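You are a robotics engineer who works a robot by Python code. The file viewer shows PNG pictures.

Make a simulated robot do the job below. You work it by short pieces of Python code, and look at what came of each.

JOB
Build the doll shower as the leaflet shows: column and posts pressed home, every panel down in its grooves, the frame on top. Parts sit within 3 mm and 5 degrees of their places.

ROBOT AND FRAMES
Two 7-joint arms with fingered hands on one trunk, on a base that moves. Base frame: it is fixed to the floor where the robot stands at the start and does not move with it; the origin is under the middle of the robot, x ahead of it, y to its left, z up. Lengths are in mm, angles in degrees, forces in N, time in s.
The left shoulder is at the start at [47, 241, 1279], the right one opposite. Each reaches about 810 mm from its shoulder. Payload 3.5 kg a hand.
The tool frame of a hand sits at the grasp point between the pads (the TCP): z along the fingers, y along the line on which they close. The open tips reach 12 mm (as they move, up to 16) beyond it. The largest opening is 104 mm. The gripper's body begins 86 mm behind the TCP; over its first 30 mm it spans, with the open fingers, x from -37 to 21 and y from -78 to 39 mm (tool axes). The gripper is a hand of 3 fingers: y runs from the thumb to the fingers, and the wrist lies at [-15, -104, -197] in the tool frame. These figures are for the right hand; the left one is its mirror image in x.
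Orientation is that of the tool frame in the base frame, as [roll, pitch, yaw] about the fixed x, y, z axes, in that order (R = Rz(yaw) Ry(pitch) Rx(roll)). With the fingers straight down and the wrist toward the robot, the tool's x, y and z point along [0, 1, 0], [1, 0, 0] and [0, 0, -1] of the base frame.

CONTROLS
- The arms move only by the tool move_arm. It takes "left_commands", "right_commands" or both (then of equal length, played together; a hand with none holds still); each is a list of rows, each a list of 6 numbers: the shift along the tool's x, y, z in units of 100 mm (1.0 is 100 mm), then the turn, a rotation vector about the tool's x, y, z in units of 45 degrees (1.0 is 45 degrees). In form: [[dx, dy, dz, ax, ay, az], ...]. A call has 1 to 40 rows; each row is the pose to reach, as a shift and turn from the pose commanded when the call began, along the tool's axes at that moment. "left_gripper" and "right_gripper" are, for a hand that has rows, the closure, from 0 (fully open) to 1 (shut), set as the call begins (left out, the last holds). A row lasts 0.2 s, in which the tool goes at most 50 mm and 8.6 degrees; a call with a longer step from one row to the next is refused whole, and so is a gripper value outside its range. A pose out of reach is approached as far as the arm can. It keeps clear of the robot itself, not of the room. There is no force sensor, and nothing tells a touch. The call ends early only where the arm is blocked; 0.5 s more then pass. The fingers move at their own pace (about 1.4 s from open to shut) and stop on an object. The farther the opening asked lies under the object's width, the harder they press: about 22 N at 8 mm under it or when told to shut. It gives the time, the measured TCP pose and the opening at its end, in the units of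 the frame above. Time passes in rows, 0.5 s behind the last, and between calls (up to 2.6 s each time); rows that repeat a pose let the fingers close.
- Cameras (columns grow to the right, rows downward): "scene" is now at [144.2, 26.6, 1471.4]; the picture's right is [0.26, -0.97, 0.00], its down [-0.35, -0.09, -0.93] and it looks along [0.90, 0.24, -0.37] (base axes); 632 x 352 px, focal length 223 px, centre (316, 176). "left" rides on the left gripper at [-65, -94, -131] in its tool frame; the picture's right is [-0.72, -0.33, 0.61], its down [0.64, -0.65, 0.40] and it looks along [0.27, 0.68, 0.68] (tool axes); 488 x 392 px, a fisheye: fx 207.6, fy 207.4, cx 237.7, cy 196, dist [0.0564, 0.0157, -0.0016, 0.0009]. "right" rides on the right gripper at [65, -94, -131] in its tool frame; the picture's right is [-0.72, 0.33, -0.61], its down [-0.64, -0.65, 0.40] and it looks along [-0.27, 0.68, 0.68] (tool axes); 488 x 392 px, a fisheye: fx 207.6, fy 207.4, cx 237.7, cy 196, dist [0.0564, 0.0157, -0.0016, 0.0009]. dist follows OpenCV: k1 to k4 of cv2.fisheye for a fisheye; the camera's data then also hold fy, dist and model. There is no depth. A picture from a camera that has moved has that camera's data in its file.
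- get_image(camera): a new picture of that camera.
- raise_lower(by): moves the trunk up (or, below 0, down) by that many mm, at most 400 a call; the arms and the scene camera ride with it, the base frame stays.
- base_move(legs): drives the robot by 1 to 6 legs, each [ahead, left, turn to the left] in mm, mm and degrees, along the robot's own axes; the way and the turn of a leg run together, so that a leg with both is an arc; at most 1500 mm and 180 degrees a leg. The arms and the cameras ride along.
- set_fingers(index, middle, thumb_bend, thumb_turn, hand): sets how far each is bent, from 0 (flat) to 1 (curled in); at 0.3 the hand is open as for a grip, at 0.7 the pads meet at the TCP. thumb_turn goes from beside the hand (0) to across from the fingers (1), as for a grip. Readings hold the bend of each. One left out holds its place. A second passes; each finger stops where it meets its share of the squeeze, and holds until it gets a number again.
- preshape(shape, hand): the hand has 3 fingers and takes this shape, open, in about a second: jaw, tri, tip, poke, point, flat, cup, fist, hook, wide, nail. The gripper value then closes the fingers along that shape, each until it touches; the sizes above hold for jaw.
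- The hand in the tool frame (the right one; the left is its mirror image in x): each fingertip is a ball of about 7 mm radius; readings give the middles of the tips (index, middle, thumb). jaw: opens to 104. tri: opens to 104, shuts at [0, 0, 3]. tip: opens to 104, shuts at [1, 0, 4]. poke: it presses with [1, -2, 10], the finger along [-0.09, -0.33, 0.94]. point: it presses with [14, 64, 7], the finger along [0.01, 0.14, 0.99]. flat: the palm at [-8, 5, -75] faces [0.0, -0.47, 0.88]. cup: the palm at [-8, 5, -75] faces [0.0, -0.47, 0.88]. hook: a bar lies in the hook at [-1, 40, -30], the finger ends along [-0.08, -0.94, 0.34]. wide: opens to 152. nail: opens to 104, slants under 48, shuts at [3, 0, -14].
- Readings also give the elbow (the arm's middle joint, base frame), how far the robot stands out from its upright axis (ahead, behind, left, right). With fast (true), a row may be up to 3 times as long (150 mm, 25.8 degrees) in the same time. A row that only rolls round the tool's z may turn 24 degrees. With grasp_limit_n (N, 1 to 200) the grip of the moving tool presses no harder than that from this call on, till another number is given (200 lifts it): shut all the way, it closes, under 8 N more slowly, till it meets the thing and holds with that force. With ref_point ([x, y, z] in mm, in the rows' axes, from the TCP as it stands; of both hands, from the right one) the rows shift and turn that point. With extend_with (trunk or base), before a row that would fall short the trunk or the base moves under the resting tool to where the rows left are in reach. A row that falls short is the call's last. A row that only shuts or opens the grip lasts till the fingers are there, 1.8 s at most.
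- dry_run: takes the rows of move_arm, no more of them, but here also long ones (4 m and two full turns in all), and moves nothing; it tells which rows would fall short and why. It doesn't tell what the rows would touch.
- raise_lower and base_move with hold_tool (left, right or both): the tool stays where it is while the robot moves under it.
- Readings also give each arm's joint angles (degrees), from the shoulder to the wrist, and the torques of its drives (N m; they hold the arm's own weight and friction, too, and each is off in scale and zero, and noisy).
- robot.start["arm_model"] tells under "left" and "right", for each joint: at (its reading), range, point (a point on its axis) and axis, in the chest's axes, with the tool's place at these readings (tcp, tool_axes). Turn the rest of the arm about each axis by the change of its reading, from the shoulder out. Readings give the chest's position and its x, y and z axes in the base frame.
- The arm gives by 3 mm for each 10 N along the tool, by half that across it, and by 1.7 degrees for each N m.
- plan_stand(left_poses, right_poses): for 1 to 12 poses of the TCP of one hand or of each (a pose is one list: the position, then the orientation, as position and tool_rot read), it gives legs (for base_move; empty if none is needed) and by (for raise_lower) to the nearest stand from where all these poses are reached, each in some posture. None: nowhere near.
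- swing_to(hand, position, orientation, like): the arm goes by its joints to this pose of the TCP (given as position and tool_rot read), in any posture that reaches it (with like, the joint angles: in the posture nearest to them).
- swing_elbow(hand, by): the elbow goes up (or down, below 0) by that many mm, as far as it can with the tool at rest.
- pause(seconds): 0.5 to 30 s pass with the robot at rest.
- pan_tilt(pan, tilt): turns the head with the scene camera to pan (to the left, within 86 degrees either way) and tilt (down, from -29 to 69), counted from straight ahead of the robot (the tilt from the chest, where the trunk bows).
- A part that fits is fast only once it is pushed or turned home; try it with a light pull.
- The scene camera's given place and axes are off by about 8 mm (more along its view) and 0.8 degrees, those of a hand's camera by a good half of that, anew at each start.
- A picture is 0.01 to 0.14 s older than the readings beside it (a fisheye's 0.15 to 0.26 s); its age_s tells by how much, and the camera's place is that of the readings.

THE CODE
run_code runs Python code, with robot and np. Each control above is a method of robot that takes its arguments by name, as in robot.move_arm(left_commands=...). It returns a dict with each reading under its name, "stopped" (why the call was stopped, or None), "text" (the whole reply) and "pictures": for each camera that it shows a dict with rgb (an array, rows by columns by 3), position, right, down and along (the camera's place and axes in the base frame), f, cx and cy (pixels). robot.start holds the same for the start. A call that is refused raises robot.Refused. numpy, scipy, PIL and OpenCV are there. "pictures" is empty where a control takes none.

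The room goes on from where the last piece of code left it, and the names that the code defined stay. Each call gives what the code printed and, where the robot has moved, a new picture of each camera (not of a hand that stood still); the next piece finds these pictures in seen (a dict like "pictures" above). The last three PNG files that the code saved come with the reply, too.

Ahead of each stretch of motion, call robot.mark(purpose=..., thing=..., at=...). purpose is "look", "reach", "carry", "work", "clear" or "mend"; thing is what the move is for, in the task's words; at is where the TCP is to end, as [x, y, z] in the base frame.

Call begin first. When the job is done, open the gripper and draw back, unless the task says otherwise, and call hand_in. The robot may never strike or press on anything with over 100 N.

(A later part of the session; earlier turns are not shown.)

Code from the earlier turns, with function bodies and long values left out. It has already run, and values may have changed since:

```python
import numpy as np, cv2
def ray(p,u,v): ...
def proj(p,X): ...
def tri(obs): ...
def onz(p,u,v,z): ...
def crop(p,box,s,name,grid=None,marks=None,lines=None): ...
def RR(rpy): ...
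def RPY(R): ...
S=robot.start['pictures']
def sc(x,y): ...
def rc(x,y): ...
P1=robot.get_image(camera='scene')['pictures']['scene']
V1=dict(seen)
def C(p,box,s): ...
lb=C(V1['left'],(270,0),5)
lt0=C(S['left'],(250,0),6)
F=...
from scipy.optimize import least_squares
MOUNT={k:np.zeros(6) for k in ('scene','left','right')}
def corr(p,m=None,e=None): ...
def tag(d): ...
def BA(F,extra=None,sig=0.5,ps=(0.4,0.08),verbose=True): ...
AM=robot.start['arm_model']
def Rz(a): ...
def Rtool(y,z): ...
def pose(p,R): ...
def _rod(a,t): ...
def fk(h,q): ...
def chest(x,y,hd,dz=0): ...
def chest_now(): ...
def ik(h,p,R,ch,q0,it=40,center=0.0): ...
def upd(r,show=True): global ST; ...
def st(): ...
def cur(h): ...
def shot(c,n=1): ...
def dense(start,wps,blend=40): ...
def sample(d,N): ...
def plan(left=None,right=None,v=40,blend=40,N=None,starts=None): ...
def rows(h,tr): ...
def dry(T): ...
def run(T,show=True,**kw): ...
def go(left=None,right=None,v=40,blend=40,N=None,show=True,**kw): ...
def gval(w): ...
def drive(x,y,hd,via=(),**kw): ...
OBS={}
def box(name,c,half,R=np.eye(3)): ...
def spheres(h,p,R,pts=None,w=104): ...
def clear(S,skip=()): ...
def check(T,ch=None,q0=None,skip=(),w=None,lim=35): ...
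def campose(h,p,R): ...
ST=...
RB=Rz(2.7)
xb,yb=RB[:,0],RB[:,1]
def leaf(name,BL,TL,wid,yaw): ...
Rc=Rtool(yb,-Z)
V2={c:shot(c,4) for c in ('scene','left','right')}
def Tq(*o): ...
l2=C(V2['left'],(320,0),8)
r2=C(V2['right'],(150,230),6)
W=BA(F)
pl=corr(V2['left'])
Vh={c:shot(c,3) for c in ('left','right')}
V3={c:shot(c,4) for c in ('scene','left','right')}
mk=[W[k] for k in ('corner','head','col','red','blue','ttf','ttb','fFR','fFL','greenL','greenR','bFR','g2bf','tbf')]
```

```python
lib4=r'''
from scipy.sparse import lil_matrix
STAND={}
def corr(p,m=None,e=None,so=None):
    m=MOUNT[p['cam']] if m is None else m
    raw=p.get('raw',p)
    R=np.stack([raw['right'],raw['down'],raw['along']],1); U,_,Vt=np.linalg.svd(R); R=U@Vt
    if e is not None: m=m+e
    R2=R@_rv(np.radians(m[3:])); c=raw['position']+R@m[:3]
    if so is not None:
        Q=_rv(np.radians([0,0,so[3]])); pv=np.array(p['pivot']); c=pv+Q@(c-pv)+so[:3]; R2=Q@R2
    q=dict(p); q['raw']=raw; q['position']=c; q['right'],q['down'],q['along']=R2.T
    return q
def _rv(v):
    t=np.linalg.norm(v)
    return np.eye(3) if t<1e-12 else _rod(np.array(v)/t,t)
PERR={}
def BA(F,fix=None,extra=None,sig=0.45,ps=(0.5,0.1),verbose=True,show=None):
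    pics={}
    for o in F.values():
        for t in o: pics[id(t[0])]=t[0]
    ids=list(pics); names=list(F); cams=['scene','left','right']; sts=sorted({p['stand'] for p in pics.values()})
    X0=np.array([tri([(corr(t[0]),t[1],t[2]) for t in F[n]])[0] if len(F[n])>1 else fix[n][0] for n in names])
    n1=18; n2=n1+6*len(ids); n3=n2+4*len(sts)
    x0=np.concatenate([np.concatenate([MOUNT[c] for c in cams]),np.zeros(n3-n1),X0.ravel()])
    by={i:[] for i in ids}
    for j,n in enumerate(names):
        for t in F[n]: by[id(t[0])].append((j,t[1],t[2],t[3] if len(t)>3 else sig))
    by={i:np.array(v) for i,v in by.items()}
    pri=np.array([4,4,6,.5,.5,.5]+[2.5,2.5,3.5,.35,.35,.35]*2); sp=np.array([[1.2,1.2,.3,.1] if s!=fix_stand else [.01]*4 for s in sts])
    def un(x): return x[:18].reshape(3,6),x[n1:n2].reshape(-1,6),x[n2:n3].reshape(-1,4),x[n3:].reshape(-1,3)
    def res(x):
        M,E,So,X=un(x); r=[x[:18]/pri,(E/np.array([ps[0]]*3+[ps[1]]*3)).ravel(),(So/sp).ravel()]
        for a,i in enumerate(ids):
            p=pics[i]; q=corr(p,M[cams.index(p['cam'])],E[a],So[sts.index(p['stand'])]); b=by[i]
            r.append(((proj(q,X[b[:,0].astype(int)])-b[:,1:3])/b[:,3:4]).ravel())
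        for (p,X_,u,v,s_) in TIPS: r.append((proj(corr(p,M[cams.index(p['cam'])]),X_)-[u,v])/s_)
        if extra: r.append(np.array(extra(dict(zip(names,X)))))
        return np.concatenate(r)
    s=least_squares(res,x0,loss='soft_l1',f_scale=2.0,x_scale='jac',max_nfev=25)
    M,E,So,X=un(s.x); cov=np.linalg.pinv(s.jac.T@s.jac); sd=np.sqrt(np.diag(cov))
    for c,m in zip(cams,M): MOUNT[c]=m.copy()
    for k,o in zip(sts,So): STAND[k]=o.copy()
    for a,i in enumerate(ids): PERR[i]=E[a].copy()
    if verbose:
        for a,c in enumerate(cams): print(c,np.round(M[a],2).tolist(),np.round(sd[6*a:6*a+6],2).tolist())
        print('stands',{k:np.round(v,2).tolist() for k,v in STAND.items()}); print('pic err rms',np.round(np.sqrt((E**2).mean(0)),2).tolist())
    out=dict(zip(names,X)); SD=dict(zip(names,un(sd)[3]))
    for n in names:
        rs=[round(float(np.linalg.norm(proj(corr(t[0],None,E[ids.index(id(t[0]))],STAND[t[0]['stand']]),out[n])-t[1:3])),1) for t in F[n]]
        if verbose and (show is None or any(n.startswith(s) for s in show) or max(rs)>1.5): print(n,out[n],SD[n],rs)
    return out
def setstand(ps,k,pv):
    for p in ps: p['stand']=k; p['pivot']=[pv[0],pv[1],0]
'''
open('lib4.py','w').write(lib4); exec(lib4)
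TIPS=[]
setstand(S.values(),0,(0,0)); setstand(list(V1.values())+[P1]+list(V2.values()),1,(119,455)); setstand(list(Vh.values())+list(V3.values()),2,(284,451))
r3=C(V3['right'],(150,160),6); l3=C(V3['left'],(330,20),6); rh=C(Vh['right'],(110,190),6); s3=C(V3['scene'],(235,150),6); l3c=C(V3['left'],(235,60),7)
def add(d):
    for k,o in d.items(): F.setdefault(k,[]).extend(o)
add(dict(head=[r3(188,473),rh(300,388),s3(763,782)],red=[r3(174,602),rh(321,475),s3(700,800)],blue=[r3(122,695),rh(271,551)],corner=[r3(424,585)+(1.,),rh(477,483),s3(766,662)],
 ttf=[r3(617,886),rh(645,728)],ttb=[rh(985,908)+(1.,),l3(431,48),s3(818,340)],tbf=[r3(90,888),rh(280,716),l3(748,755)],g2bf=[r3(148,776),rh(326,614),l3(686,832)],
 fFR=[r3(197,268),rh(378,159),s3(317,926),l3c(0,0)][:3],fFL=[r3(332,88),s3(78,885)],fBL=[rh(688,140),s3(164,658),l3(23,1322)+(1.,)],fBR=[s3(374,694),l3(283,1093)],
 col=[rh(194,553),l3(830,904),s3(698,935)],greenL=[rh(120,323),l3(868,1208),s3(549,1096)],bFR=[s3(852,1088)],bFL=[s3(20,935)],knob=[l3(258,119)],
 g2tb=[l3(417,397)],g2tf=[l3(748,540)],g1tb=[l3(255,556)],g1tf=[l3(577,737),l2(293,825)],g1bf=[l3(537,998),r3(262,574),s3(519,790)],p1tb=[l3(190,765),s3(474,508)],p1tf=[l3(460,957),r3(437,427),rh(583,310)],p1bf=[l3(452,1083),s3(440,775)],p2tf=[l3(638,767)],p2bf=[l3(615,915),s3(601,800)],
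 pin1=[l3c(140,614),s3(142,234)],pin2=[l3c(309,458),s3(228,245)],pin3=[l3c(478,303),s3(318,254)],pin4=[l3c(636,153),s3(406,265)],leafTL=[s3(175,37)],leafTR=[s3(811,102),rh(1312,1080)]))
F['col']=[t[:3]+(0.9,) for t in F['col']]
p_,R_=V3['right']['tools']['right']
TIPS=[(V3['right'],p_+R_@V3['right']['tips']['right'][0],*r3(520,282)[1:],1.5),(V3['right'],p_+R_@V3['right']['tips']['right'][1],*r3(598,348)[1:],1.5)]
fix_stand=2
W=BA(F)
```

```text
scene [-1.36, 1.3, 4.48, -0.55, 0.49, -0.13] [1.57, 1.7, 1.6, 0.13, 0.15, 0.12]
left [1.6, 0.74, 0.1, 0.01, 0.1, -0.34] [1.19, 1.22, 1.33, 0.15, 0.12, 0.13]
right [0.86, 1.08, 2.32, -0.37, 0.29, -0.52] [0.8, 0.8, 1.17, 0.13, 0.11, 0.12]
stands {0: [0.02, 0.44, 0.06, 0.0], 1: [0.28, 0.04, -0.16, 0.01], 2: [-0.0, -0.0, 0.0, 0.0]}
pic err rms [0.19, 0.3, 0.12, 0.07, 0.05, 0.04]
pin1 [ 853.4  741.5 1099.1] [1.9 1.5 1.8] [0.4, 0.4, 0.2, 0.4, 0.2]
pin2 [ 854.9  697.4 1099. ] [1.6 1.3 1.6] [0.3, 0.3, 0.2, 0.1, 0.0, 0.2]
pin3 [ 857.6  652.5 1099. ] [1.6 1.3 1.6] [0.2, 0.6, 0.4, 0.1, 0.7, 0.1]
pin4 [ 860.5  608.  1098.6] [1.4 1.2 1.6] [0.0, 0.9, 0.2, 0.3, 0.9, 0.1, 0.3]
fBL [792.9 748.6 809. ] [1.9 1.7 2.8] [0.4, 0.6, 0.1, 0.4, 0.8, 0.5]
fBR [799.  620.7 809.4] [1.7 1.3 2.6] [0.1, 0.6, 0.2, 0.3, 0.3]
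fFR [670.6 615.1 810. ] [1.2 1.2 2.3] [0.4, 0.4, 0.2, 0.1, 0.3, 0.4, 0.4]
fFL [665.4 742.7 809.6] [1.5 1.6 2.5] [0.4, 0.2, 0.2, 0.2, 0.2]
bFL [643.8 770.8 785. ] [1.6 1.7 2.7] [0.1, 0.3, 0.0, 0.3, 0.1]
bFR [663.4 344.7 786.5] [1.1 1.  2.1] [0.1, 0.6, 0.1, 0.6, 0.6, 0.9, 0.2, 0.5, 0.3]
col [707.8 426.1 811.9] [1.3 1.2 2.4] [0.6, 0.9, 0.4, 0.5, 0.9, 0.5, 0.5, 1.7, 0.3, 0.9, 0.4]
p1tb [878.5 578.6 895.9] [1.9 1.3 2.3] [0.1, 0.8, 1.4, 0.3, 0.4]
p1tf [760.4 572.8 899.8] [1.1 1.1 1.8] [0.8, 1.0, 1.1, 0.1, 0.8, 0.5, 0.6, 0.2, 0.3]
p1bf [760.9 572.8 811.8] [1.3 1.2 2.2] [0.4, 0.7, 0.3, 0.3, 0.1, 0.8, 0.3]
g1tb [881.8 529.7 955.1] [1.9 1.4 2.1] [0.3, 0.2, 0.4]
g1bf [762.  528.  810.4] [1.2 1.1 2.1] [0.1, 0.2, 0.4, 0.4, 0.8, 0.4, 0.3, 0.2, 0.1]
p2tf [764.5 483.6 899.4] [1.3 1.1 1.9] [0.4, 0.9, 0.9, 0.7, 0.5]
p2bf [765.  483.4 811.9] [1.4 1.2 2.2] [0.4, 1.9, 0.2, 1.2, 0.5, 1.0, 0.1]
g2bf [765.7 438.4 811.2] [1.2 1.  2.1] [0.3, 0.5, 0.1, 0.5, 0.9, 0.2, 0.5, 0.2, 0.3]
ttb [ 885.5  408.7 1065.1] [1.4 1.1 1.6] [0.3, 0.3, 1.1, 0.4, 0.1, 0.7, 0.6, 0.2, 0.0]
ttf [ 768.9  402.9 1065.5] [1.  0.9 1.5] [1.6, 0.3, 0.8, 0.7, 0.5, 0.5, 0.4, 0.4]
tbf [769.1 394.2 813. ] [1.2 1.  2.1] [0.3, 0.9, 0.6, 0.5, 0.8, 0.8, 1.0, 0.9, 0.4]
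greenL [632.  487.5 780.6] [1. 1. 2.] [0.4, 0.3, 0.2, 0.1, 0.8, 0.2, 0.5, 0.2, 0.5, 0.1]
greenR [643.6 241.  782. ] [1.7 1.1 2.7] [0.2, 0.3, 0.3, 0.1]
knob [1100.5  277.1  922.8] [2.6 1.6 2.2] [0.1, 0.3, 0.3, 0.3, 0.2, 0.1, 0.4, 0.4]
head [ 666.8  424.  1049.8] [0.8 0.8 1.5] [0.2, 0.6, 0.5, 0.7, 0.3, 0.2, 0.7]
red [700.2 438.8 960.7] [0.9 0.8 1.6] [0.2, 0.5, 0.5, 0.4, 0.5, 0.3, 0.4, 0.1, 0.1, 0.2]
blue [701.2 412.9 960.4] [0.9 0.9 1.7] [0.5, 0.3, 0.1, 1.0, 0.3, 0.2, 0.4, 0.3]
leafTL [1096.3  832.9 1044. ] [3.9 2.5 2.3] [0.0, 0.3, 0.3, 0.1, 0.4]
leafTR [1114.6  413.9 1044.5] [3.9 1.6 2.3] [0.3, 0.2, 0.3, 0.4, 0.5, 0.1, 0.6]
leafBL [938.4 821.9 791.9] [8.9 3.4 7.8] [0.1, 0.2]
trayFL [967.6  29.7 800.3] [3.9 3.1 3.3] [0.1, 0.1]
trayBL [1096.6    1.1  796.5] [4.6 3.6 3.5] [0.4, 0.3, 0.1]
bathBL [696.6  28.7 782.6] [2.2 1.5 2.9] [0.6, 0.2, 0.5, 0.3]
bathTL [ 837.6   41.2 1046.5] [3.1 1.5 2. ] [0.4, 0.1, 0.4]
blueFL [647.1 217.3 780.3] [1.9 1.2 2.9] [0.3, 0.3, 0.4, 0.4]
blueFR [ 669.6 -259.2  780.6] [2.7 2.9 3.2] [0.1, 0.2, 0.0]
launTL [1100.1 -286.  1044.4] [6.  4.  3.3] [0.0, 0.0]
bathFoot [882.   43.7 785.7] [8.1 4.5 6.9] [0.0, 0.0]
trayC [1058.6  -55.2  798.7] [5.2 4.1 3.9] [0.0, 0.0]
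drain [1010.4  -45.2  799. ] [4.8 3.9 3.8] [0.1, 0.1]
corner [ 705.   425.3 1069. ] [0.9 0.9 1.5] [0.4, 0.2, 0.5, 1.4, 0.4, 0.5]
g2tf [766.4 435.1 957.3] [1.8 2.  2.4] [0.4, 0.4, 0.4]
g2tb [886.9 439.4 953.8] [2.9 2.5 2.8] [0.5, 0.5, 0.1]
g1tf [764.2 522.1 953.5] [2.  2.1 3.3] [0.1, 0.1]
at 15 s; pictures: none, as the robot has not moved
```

```python
go(right=[(np.array([687.5,424.8,1073.]),Rc)],v=16,right_gripper=gval(26))
V4a={c:shot(c,3) for c in ('right',)}
def grip(h,val=1.0,show=True,**kw):
    return upd(robot.move_arm(**{h+'_commands':[[0,0,0,0,0,0]],h+'_gripper':val},**kw),show)
mk=[W[k] for k in ('corner','head')]+[cur('right')[0]+cur('right')[1]@t for t in np.array(ST['right_fingertips'])]
crop(corr(V4a['right']),(170,180,290,290),9,'a.png',grid=20,marks=mk)
print(ST['right_fingertips'])
```

```text
t 16.1 base [283.8, 450.4, -0.1] chest [296.6, 451.8, 1382.2] trunk [-475.0, 279.0]
  left [725.8, 789.5, 1140.8] [-179.9, -0.1, 90.2] w 103.5 q [21.5, 52.7, -9.6, 122.8, 44.4, -87.8, 31.0] el [404.0, 930.8, 1212.6]
  right [687.7, 424.0, 1075.1] [-179.8, -0.1, -177.4] w 23.3 q [44.3, 20.9, -46.2, 99.4, 69.9, -83.8, -37.3] el [526.8, 126.8, 1180.7]
[[5.8, 19.5, 4.6], [-11.2, 19.6, 4.5], [-0.1, -20.3, 2.4]]
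at 16 s; pictures: scene, right, a.png
```

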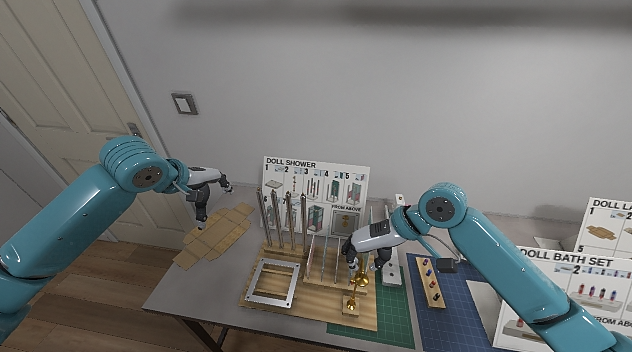

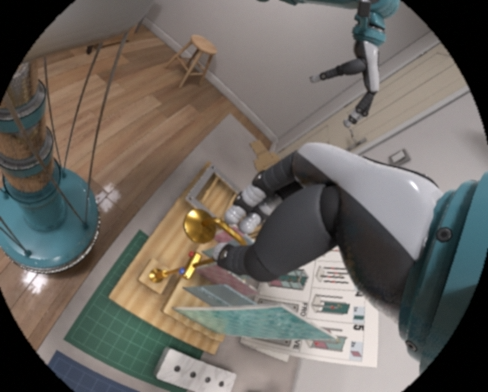

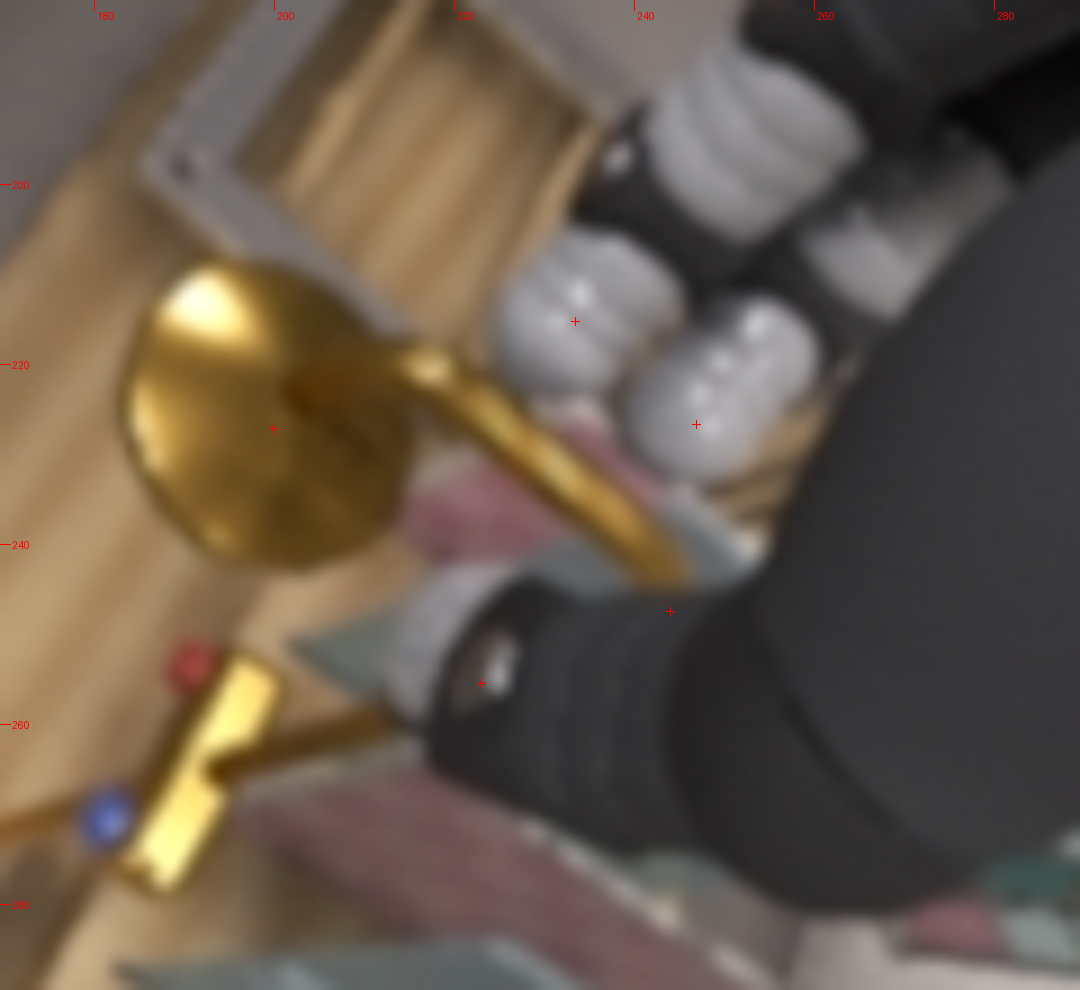

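```python
r=grip('right',1.0); print(ST['right_fingertips'],ST['right_bend'])
V4={c:shot(c,3) for c in ('right','left')}
crop(V4['right'],(130,180,290,300),7,'a.png',grid=20)
```

```text
t 17.6 base [283.8, 450.4, -0.1] chest [296.6, 451.8, 1382.2] trunk [-475.0, 279.0]
  left [725.8, 789.5, 1140.8] [-179.9, -0.1, 90.2] w 103.5 q [21.5, 52.7, -9.6, 122.8, 44.4, -87.8, 31.0] el [404.0, 930.8, 1212.6]
  right [687.7, 424.1, 1075.0] [-179.8, -0.1, -177.4] w 1.0 q [44.3, 20.9, -46.2, 99.4, 69.9, -83.8, -37.3] el [526.8, 126.8, 1180.7]
[[7.2, 5.5, 3.0], [-12.4, 5.5, 3.0], [1.4, -7.6, 2.0]] [0.71, 0.7, 0.69, 1.0]
at 18 s; pictures: scene, right, a.png
```

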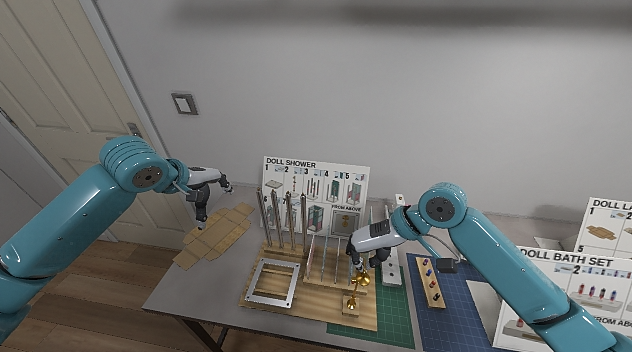

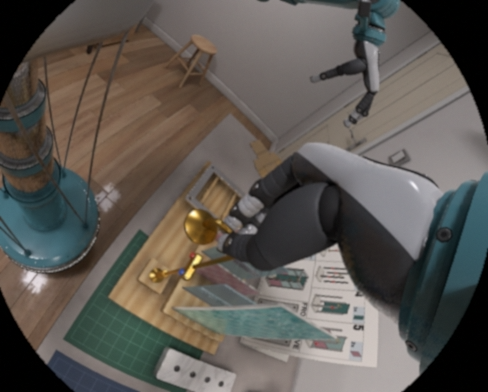

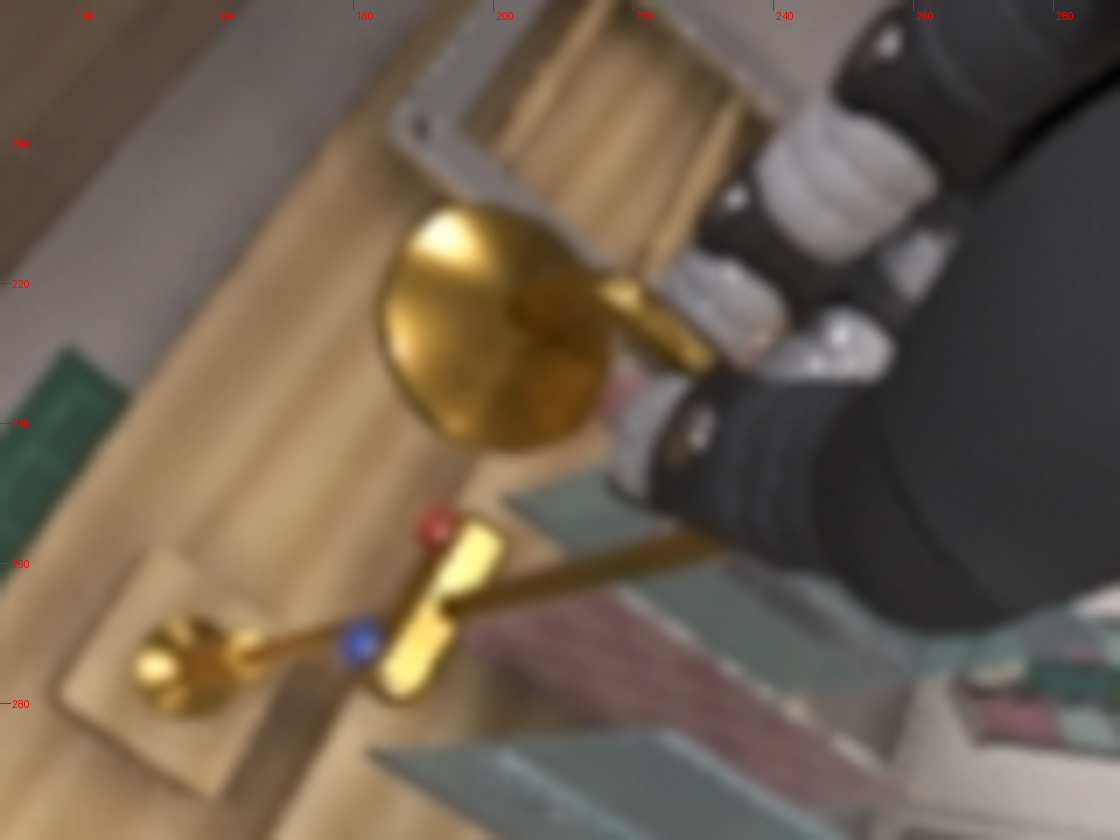

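```python
robot.mark(purpose="carry",thing="column",at=[1040,-51,1075])
p,R=cur('right')
go(right=[(p+[0,0,40],R)],v=9)
V5={c:shot(c,3) for c in ('right','left','scene')}
print(ST['right_fingertips'],ST['right_bend'])
crop(V5['right'],(130,180,290,300),7,'a.png',grid=20)
crop(V5['left'],(420,100,488,200),10,'b.png',grid=10)
```

```text
t 19.4 base [283.8, 450.4, -0.1] chest [296.6, 451.8, 1382.2] trunk [-475.0, 279.0]
  left [725.9, 789.5, 1140.8] [-179.9, -0.1, 90.2] w 103.5 q [21.5, 52.7, -9.6, 122.8, 44.4, -87.8, 31.0] el [404.0, 930.8, 1212.6]
  right [688.0, 422.3, 1114.6] [-179.9, -0.1, -177.4] w 0.0 q [48.2, 20.6, -44.5, 102.0, 72.5, -87.8, -33.1] el [540.7, 125.4, 1196.1]
[[5.2, 1.7, 3.0], [-11.1, 3.5, 1.8], [-0.7, -1.7, -0.3]] [0.71, 0.71, 0.7, 1.0]
at 19 s; pictures: scene, right, a.png, b.png
```

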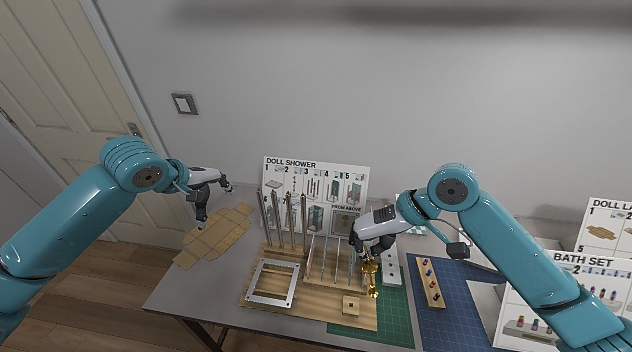

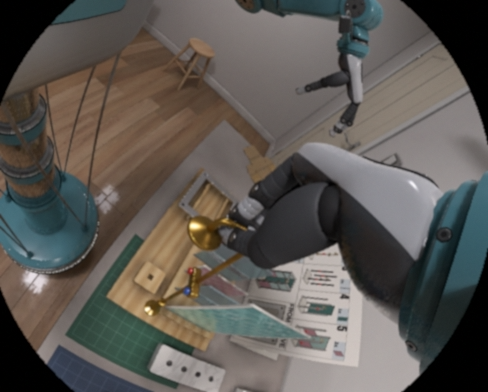

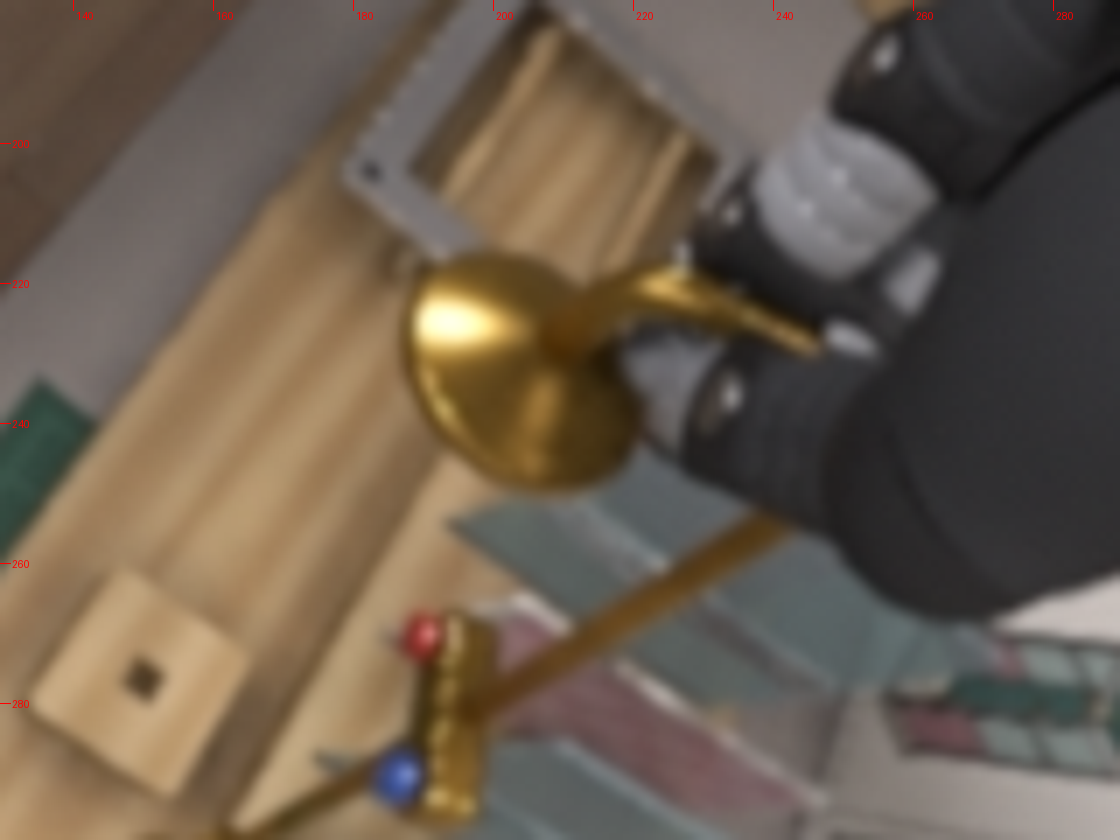

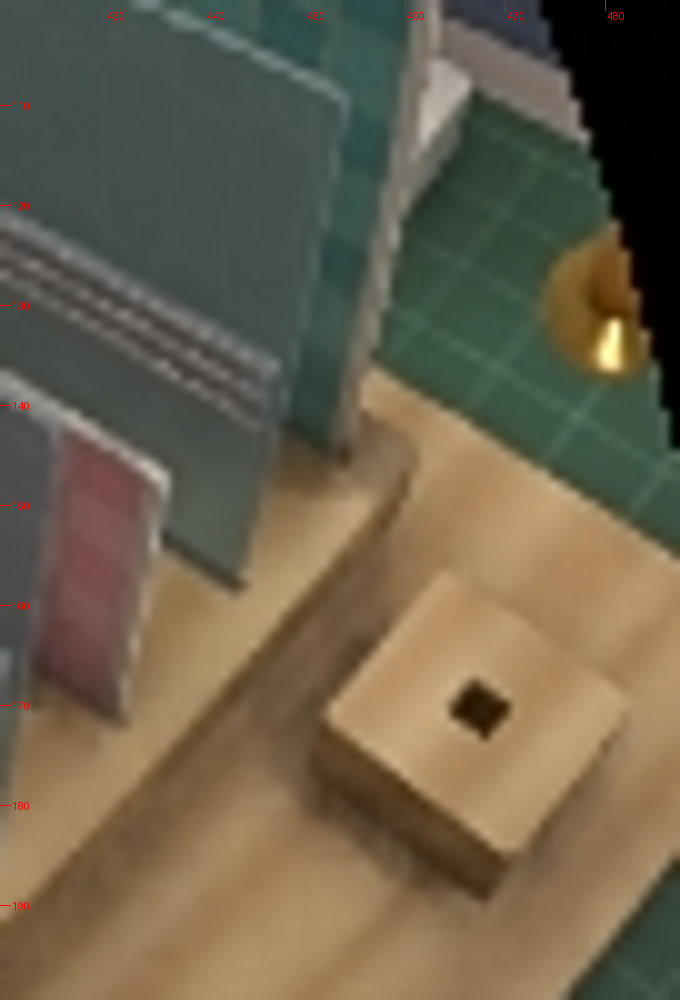

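```python
crop(V5['right'],(130,200,270,330),8,'a.png',grid=20)
crop(V5['scene'],(335,205,405,320),10,'b.png',grid=10)
```

```text
at 19 s; pictures: a.png, b.png
```

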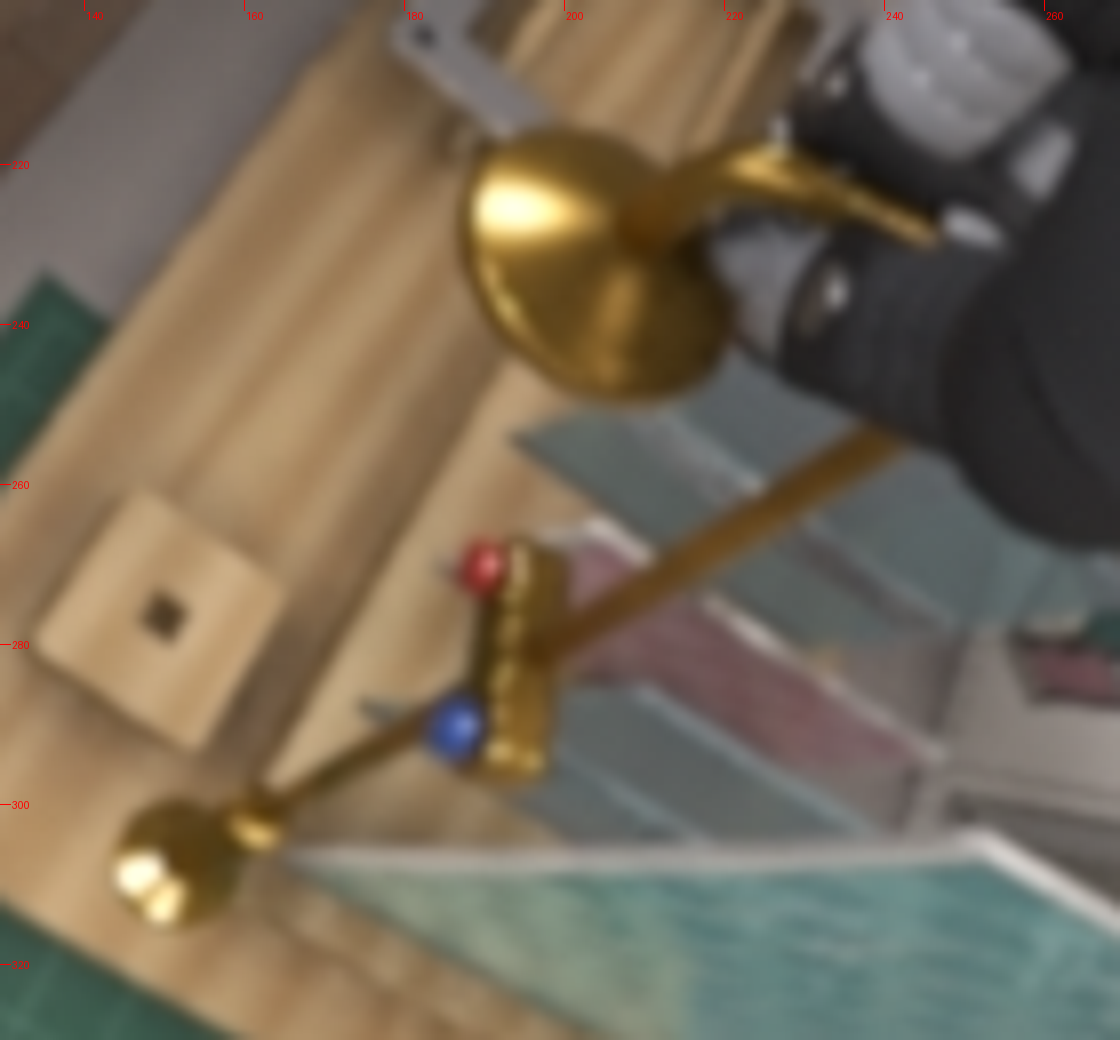

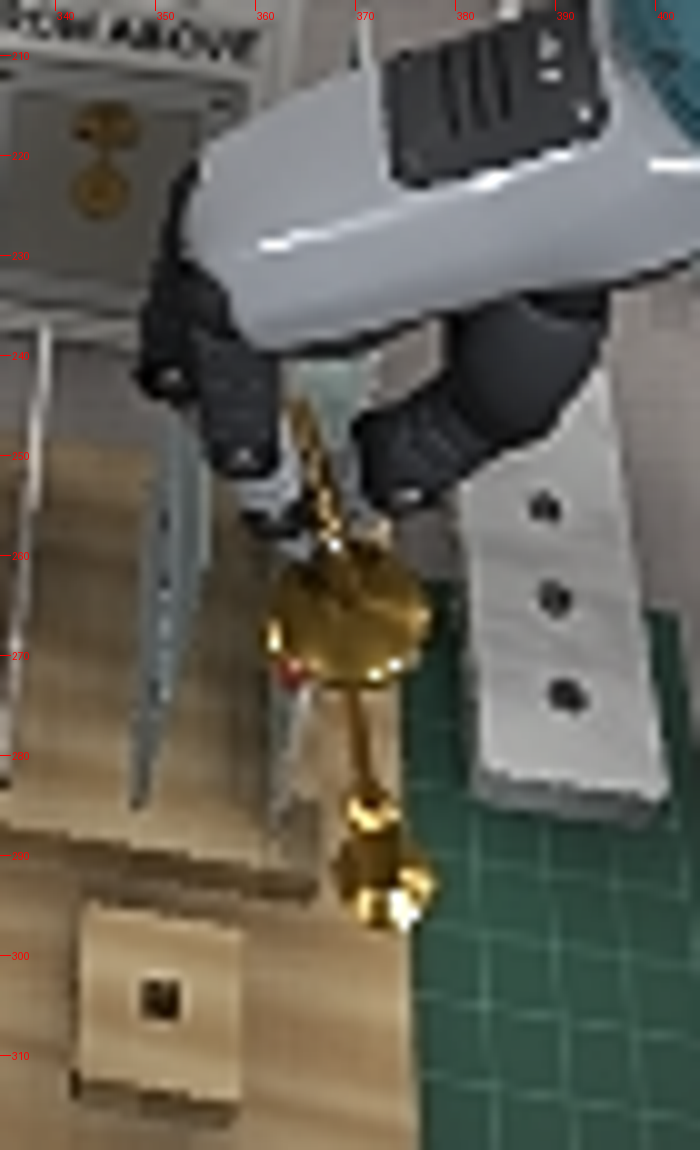

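```python
setstand(list(V4a.values())+list(V4.values())+list(V5.values()),2,(284,451))
r5=C(V5['right'],(130,200),8); s5=C(V5['scene'],(335,205),10); l5=C(V5['left'],(420,100),10)
add(dict(hold=[r5(163,616),l5(480,708),s5(161,1000)],fFR=[r5(424,36)],ttf=[r5(985,838)],g1bf=[r5(511,439)]))
W=BA(F,show=['hold','red','blue','head','corner'])
def fitpose(obs,p0,R0,pri=None):
    def res(x):
        R=_rv(x[3:])@R0; r=[(proj(corr(o[0]),p0+x[:3]+R@np.array(m))-o[1:3])/(o[3] if len(o)>3 else .5) for m,o in obs]
        if pri is not None: r.append(x/np.array(pri))
        return np.concatenate(r)
    s=least_squares(res,np.zeros(6),loss='soft_l1',f_scale=2); sd=np.sqrt(np.diag(np.linalg.pinv(s.jac.T@s.jac)))
    print('fit res',np.round(s.fun,1).tolist(),'sd',np.round(sd[:3],1),np.round(np.degrees(sd[3:]),1))
    return p0+s.x[:3],_rv(s.x[3:])@R0
for k in ('red','blue','head','corner','col'): print(k,RB.T@(W[k]-W['hold']))
CM=dict(red=[-7,13,151],blue=[-7,-13,151],head=[-41,0,240],corner=[-2.8,0,259],foot=[0,0,1.5])
obs=[(CM['red'],r5(484,566)),(CM['blue'],r5(457,728)),(CM['head'],r5(596,265)),(CM['foot'],r5(176,863)),(CM['foot'],l5(600,305)),(CM['foot'],s5(384,878)),(CM['head'],s5(347,618)),(CM['red'],s5(291,673)),(CM['corner'],s5(298,405)+(1.,))]
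pc,Rcol=fitpose(obs,W['hold']+[0,-30,40],RB)
print(pc,RPY(Rcol)); p,R=cur('right'); print('arm mid in tool',R.T@(pc+Rcol@[-20,0,261.5]-p),'axes',np.round(R.T@Rcol,2))
```

```text
scene [-1.46, 1.22, 4.32, -0.56, 0.5, -0.13] [1.56, 1.7, 1.59, 0.13, 0.15, 0.12]
left [1.47, 0.77, 0.01, 0.02, 0.11, -0.34] [1.18, 1.21, 1.32, 0.15, 0.12, 0.13]
right [0.76, 1.17, 2.26, -0.37, 0.32, -0.51] [0.8, 0.79, 1.17, 0.12, 0.11, 0.12]
stands {0: [0.09, 0.48, 0.07, 0.01], 1: [0.4, 0.06, -0.13, 0.02], 2: [-0.0, -0.0, 0.0, -0.0]}
pic err rms [0.19, 0.27, 0.11, 0.07, 0.05, 0.04]
col [707.9 426.1 812. ] [1.3 1.2 2.4] [0.6, 0.9, 0.4, 0.5, 0.8, 0.5, 0.5, 1.6, 0.4, 0.8, 0.4]
p2bf [765.1 483.4 812. ] [1.4 1.2 2.2] [0.4, 1.9, 0.2, 1.3, 0.5, 1.0, 0.1]
ttf [ 769.1  403.1 1065.8] [1.  0.9 1.5] [1.8, 0.2, 0.8, 0.7, 0.6, 0.4, 0.2, 0.4, 0.7]
head [ 666.9  424.1 1049.9] [0.7 0.8 1.5] [0.3, 0.6, 0.5, 0.7, 0.3, 0.2, 0.7]
red [700.3 438.9 960.8] [0.8 0.8 1.6] [0.2, 0.5, 0.5, 0.3, 0.5, 0.3, 0.4, 0.1, 0.1, 0.2]
blue [701.3 413.  960.5] [0.9 0.8 1.7] [0.5, 0.3, 0.1, 1.0, 0.3, 0.2, 0.4, 0.3]
blueFL [647.2 217.3 780.4] [1.9 1.2 2.9] [0.3, 0.3, 0.4, 0.4]
blueFR [ 669.6 -259.2  780.8] [2.7 2.9 3.2] [0.2, 0.2, 0.0]
corner [ 705.1  425.4 1069.1] [0.9 0.9 1.5] [0.4, 0.2, 0.5, 1.4, 0.4, 0.5]
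hold [708.3 425.7 811.6] [1.2 1.1 2.9] [0.2, 0.1, 0.1]
red [ -7.3  13.6 149.2]
blue [ -7.5 -12.3 149. ]
head [-41.4   0.3 238.3]
corner [ -3.2  -0.1 257.5]
col [-0.3  0.5  0.4]
fit res [0.7, 0.7, 1.1, 0.1, -0.4, -0.1, 0.9, 0.4, 2.4, 0.9, -0.2, 0.6, -0.1, 0.7, 0.1, 0.1, -0.3, 0.7] sd [0.7 0.6 1. ] [0.3 0.2 1.3]
[730.1 369.3 870. ] [-14.3  -1.2  15.6]
arm mid in tool [-0.6  2.2 -8.4] axes [[-1.   0.2  0.1]
 [ 0.2  0.9  0.2]
 [-0.   0.2 -1. ]]
at 19 s; pictures: none, as the robot has not moved
```

```python
def chest(x,y,hd,dz=100):
    t=np.radians(4.32-2.58*dz/100); R=Rz(hd)@_rv([0,t,0])
    return np.array([x,y,1281+dz])+Rz(hd)@np.array([27-14*dz/100,0,0]),R
p,R=cur('right'); G_R=R.T@Rcol; G_p=R.T@(pc-p)
def tool_for(po,Ro): 
    Rt=Ro@G_R.T; return po-Rt@G_p,Rt
OBS.pop('column')
RT=Rz(-12.5); TC=np.array([1019,-45.5,799.])
holes=dict(FL=TC+RT@[-64,64,0],BL=TC+RT@[64,64,0],BR=TC+RT@[64,-64,0],FR=TC+RT@[-64,-64,0],C=np.array([1058.6,-55.2,799]))
print(holes)
box('cabin',TC+[0,0,150],[74,74,160],RT)
box('leafFoot',[800,-170,783],[100,215,3],Rz(3.5))
pt,Rt=tool_for(holes['C'],RT); print(pt,RPY(Rt))
from scipy.optimize import minimize
def viscost(h,p,R,targets,w):
    cp=campose(h,p,R); c=cp['position']; S_=[s for s in spheres(h,p,R,None,w) if s[2]!='cam']; Cc=np.array([s[0] for s in S_])-c; rr=np.array([s[1] for s in S_]); dd=np.linalg.norm(Cc,axis=1)
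    cost=0
    for X in targets:
        d=X-c; d/=np.linalg.norm(d); ang=np.degrees(np.arccos(d@cp['along']/np.linalg.norm(cp['along'])))
        cost+=max(0,ang-50)**2
        u,v=proj(cp,X); cost+=(max(0,25-v)**2+max(0,v-367)**2)*.1
        sep=np.degrees(np.arccos(np.clip(Cc@d/dd,-1,1))-np.arcsin(np.clip(rr/dd,0,1))); cost+=max(0,3-sep.min())**2
    return cost
def find_obs(h,ch,targets,main,q0,w=0,elev=35,minclear=35,skip=(),wq=0.002,extra=None,tries=4,dwant=170):
    rg=np.array(AM[h]['range']); best=None; q0=np.array(q0,float)
    def f(q,ret=False):
        t,R,pts,_=fk(h,q); p=ch[1]@t+ch[0]; R=ch[1]@R; pts=pts@ch[1].T+ch[0]; c=campose(h,p,R)['position']; d=c-main
        S_=spheres(h,p,R,pts,w); cl=clear(S_,skip); el=np.degrees(np.arcsin(d[2]/np.linalg.norm(d)))
        cost=viscost(h,p,R,targets,w)+max(0,np.linalg.norm(d)-dwant)*.5+0.1*(el-elev)**2+sum(max(0,minclear-v[0])**2 for v in cl.values())*.3
        mg=np.minimum(q-rg[:,0],rg[:,1]-q); cost+=(np.maximum(0,18-mg)**2).sum()+max(0,45-q[3])**2+wq*((q-q0)**2).sum()
        if extra: cost+=extra(p,R,c,S_)
        return (cost,p,R,c,el,np.linalg.norm(d),{k:(round(v[0]),v[1]) for k,v in cl.items() if v[0]<55},pts[3]) if ret else cost
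    rng=np.random.default_rng(0)
    for k in range(tries):
        s=minimize(f,q0+(rng.normal(0,25,7) if k else 0),method='L-BFGS-B',bounds=rg,options=dict(maxiter=80,eps=1e-2))
        if best is None or s.fun<best.fun: best=s
    return best.x,f(best.x,True)
import time; t0=time.time()
for b in [(455,60,0,100),(455,0,0,100),(455,30,0,30),(455,30,10,30)]:
    ch=chest(*b); q,er,pts=ik('right',pt,Rt,ch,ST['right_joint angles'],it=100,center=.3)
    print(b,'R',np.round(q),round(er,1),round(np.linalg.norm(pts[5]-pts[1])),{k:(round(v[0]),v[1]) for k,v in clear(spheres('right',pt,Rt,pts,0),('cabin',)).items() if v[0]<70})
    q,o=find_obs('left',ch,list(holes.values())+[holes['C']+[0,0,50]],holes['C'],[45,30,-10,70,40,-40,0],tries=3)
    print('   L',np.round(q),round(o[0]),o[1],RPY(o[2]),'cam',o[3],round(o[4]),round(o[5]),o[6],time.time()-t0)
```

```text
{'FL': array([970.4,  30.8, 799. ]), 'BL': array([1095.3,    3.1,  799. ]), 'BR': array([1067.6, -121.8,  799. ]), 'FR': array([942.7, -94.1, 799. ]), 'C': array([1058.6,  -55.2,  799. ])}
[1037.9  -50.5 1051.9] [166.4  -4.4 155.1]
(455, 60, 0, 100) R [ 51.  17. -32.  56.  77. -68. -54.] 0.0 538 {}
   L [ 29.  -5. -26.  45.   8. -25.  12.] 59 [997.4  87.8 832.9] [171.8   8.7  75. ] cam [877.3  71.7 957.6] 36 272 {'table': (40, 'finger'), 'toilet': (38, 'palm'), 'bottles': (37, 'thumb'), 'tray': (42, 'finger'), 'cabin': (35, 'finger')} 15.46415662765503
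(455, 0, 0, 100) R [ 52.  11. -34.  56.  72. -64. -50.] 0.0 540 {}
   L [ 29.   3. -32.  51.  11. -35.  16.] 54 [989.8  88.5 827.6] [178.4   4.9  77.5] cam [882.9  57.  961. ] 38 264 {'table': (35, 'finger'), 'toilet': (45, 'palm'), 'bottles': (39, 'thumb'), 'tray': (38, 'finger'), 'cabin': (34, 'finger')} 27.03460931777954
(455, 30, 0, 30) R [ 56.  17. -32.  69.  73. -72. -40.] 0.0 512 {'leafBath': (70, 'forearm')}
   L [ 43.   4. -41.  55.  24. -57.   5.] 60 [1011.2   97.6  830.8] [-171.9   -0.8   63.6] cam [914.6  70.8 972.8] 42 258 {'table': (38, 'finger'), 'toilet': (33, 'palm'), 'tray': (50, 'finger'), 'cabin': (32, 'finger')} 37.55751943588257
(455, 30, 10, 30) R [ 46.  31. -25.  83.  74. -72. -33.] 0.0 471 {'leafBath': (55, 'forearm')}
   L [ 42.  -5. -45.  47.  25. -38.   6.] 53 [1010.9   86.8  827.2] [175.7   4.8  68.9] cam [894.7  73.4 955.9] 37 261 {'table': (35, 'finger'), 'toilet': (35, 'palm'), 'bottles': (49, 'thumb'), 'tray': (40, 'finger'), 'cabin': (34, 'finger')} 47.89345598220825
at 19 s; pictures: none, as the robot has not moved
```

```python
pr,Rr=tool_for(np.array([712,400,900.]),RT)
Rl=RR([180,3,80])
T=plan(left=[(np.array([735,660,1175.]),Rl)],right=[(pr,Rr)],v=24); check(T,skip=('cabin',),w={'left':0,'right':0}); dry(T)
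```

```text
left rows 11 ikerr 0.0 limit margin (19, 4) q [46.0, 46.0, -36.0, 125.0, 47.0, -92.0, 43.0] elbow [ 486.1  899.  1239.7] {}
right rows 11 ikerr 0.0 limit margin (25, 4) q [36.0, 28.0, -33.0, 119.0, 64.0, -77.0, -8.0] elbow [ 493.1   85.3 1169.5] {}
arm-arm 188
every row is in reach
left fingertips at the last pose, as now bent (base frame): [[791.0, 645.0, 1173.0], [795.0, 662.0, 1171.0], [677.0, 671.0, 1174.0]]
right fingertips at the last pose, as now bent (base frame): [[687.0, 410.0, 1150.0], [702.0, 404.0, 1150.0], [691.0, 403.0, 1151.0]]
at 19 s; pictures: scene
```

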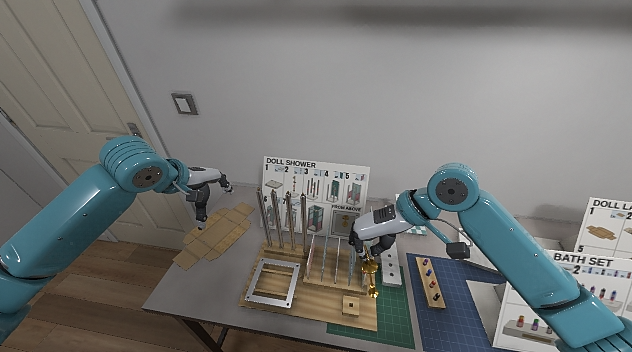

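```python
pr,Rr=tool_for(np.array([690,505,935.]),RT)
T=plan(left=[(np.array([740,770,1175.]),Rl)],right=[(pr,Rr)],v=26); check(T,skip=('cabin',),w={'left':0,'right':0})
print([ (p+R@G_p).round().tolist() for p,R in T['right']])
run(T,left_gripper=0.9)
V6={c:shot(c,3) for c in ('right','left','scene')}
p,R=cur('right'); po=p+R@G_p; Ro=R@G_R
crop(corr(V6['right']),(130,200,270,330),8,'a.png',grid=20,marks=[po+Ro@m for m in CM.values()])
```

```text
left rows 10 ikerr 0.0 limit margin (21, 4) q [30.0, 51.0, -10.0, 118.0, 55.0, -89.0, 22.0] elbow [ 430.6  925.3 1225.5] {}
right rows 10 ikerr 0.0 limit margin (27, 4) q [45.0, 12.0, -43.0, 117.0, 51.0, -82.0, 6.0] elbow [ 536.7  168.8 1177.2] {}
arm-arm 177
[[729.0, 373.0, 872.0], [725.0, 383.0, 876.0], [719.0, 400.0, 884.0], [713.0, 418.0, 892.0], [707.0, 436.0, 901.0], [702.0, 454.0, 910.0], [697.0, 472.0, 919.0], [693.0, 490.0, 927.0], [691.0, 501.0, 933.0], [690.0, 505.0, 935.0]]
t 21.9 base [283.8, 450.4, -0.1] chest [296.7, 451.8, 1382.2] trunk [-475.0, 279.0]
  left [740.3, 770.3, 1175.7] [179.8, 3.1, 79.8] w 8.9 q [29.9, 51.4, -10.5, 118.3, 54.9, -88.4, 21.8] el [430.5, 924.8, 1221.8]
  right [669.2, 509.5, 1187.5] [166.3, -4.4, 155.2] w 0.0 q [44.7, 12.1, -42.9, 117.5, 51.1, -82.0, 6.4] el [538.0, 166.0, 1173.6]
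at 22 s; pictures: scene, right, left, a.png
```

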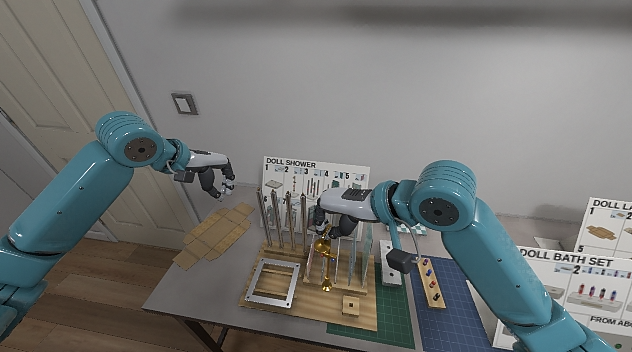

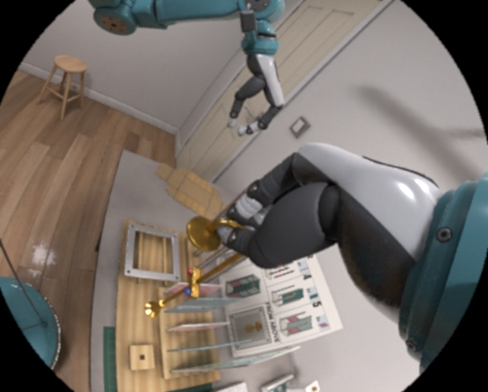

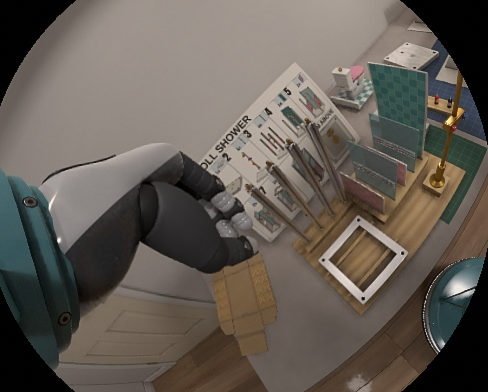

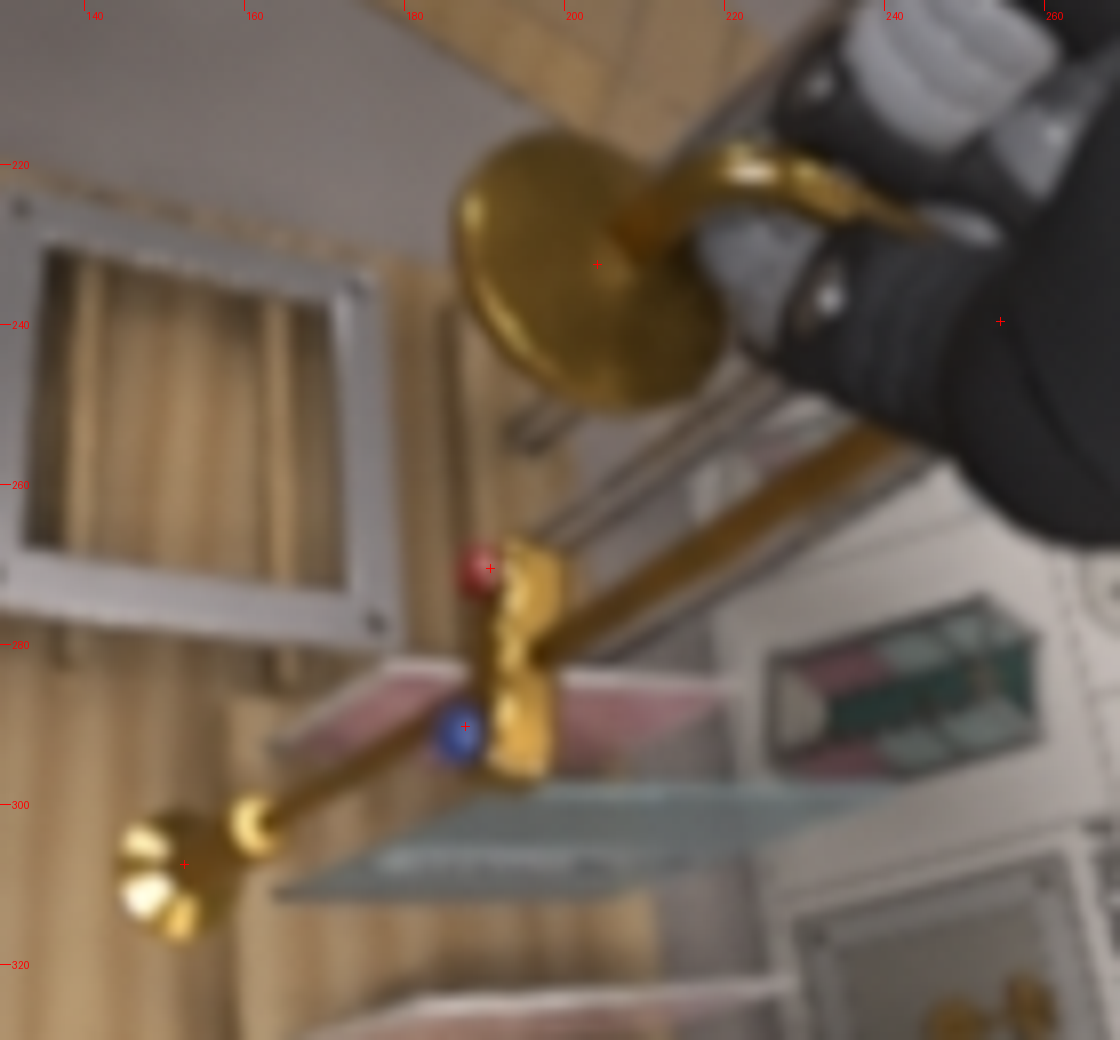

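```python
drive(465,40,0,via=[(318,285,0)])
V7={c:shot(c,3) for c in ('right','left','scene')}
crop(corr(V7['scene']),(250,140,470,352),5.5,'a.png',grid=20,marks=list(holes.values()))
crop(corr(V7['left']),(280,20,480,240),5.5,'b.png',grid=20,marks=list(holes.values()))
```

```text
t 25.3 base [468.5, 45.7, 0.5] chest [479.2, 40.8, 1379.4] trunk [-475.0, 279.0]
  left [920.2, 362.9, 1175.6] [179.8, 3.0, 80.4] w 8.3 q [29.9, 51.5, -10.5, 118.3, 54.9, -88.5, 21.8] el [610.1, 514.7, 1227.1]
  right [850.7, 102.2, 1187.4] [166.3, -4.3, 155.9] w 0.0 q [44.7, 12.1, -42.9, 117.5, 51.1, -82.0, 6.3] el [720.3, -237.6, 1173.8]
at 25 s; pictures: scene, right, left, a.png, b.png
```

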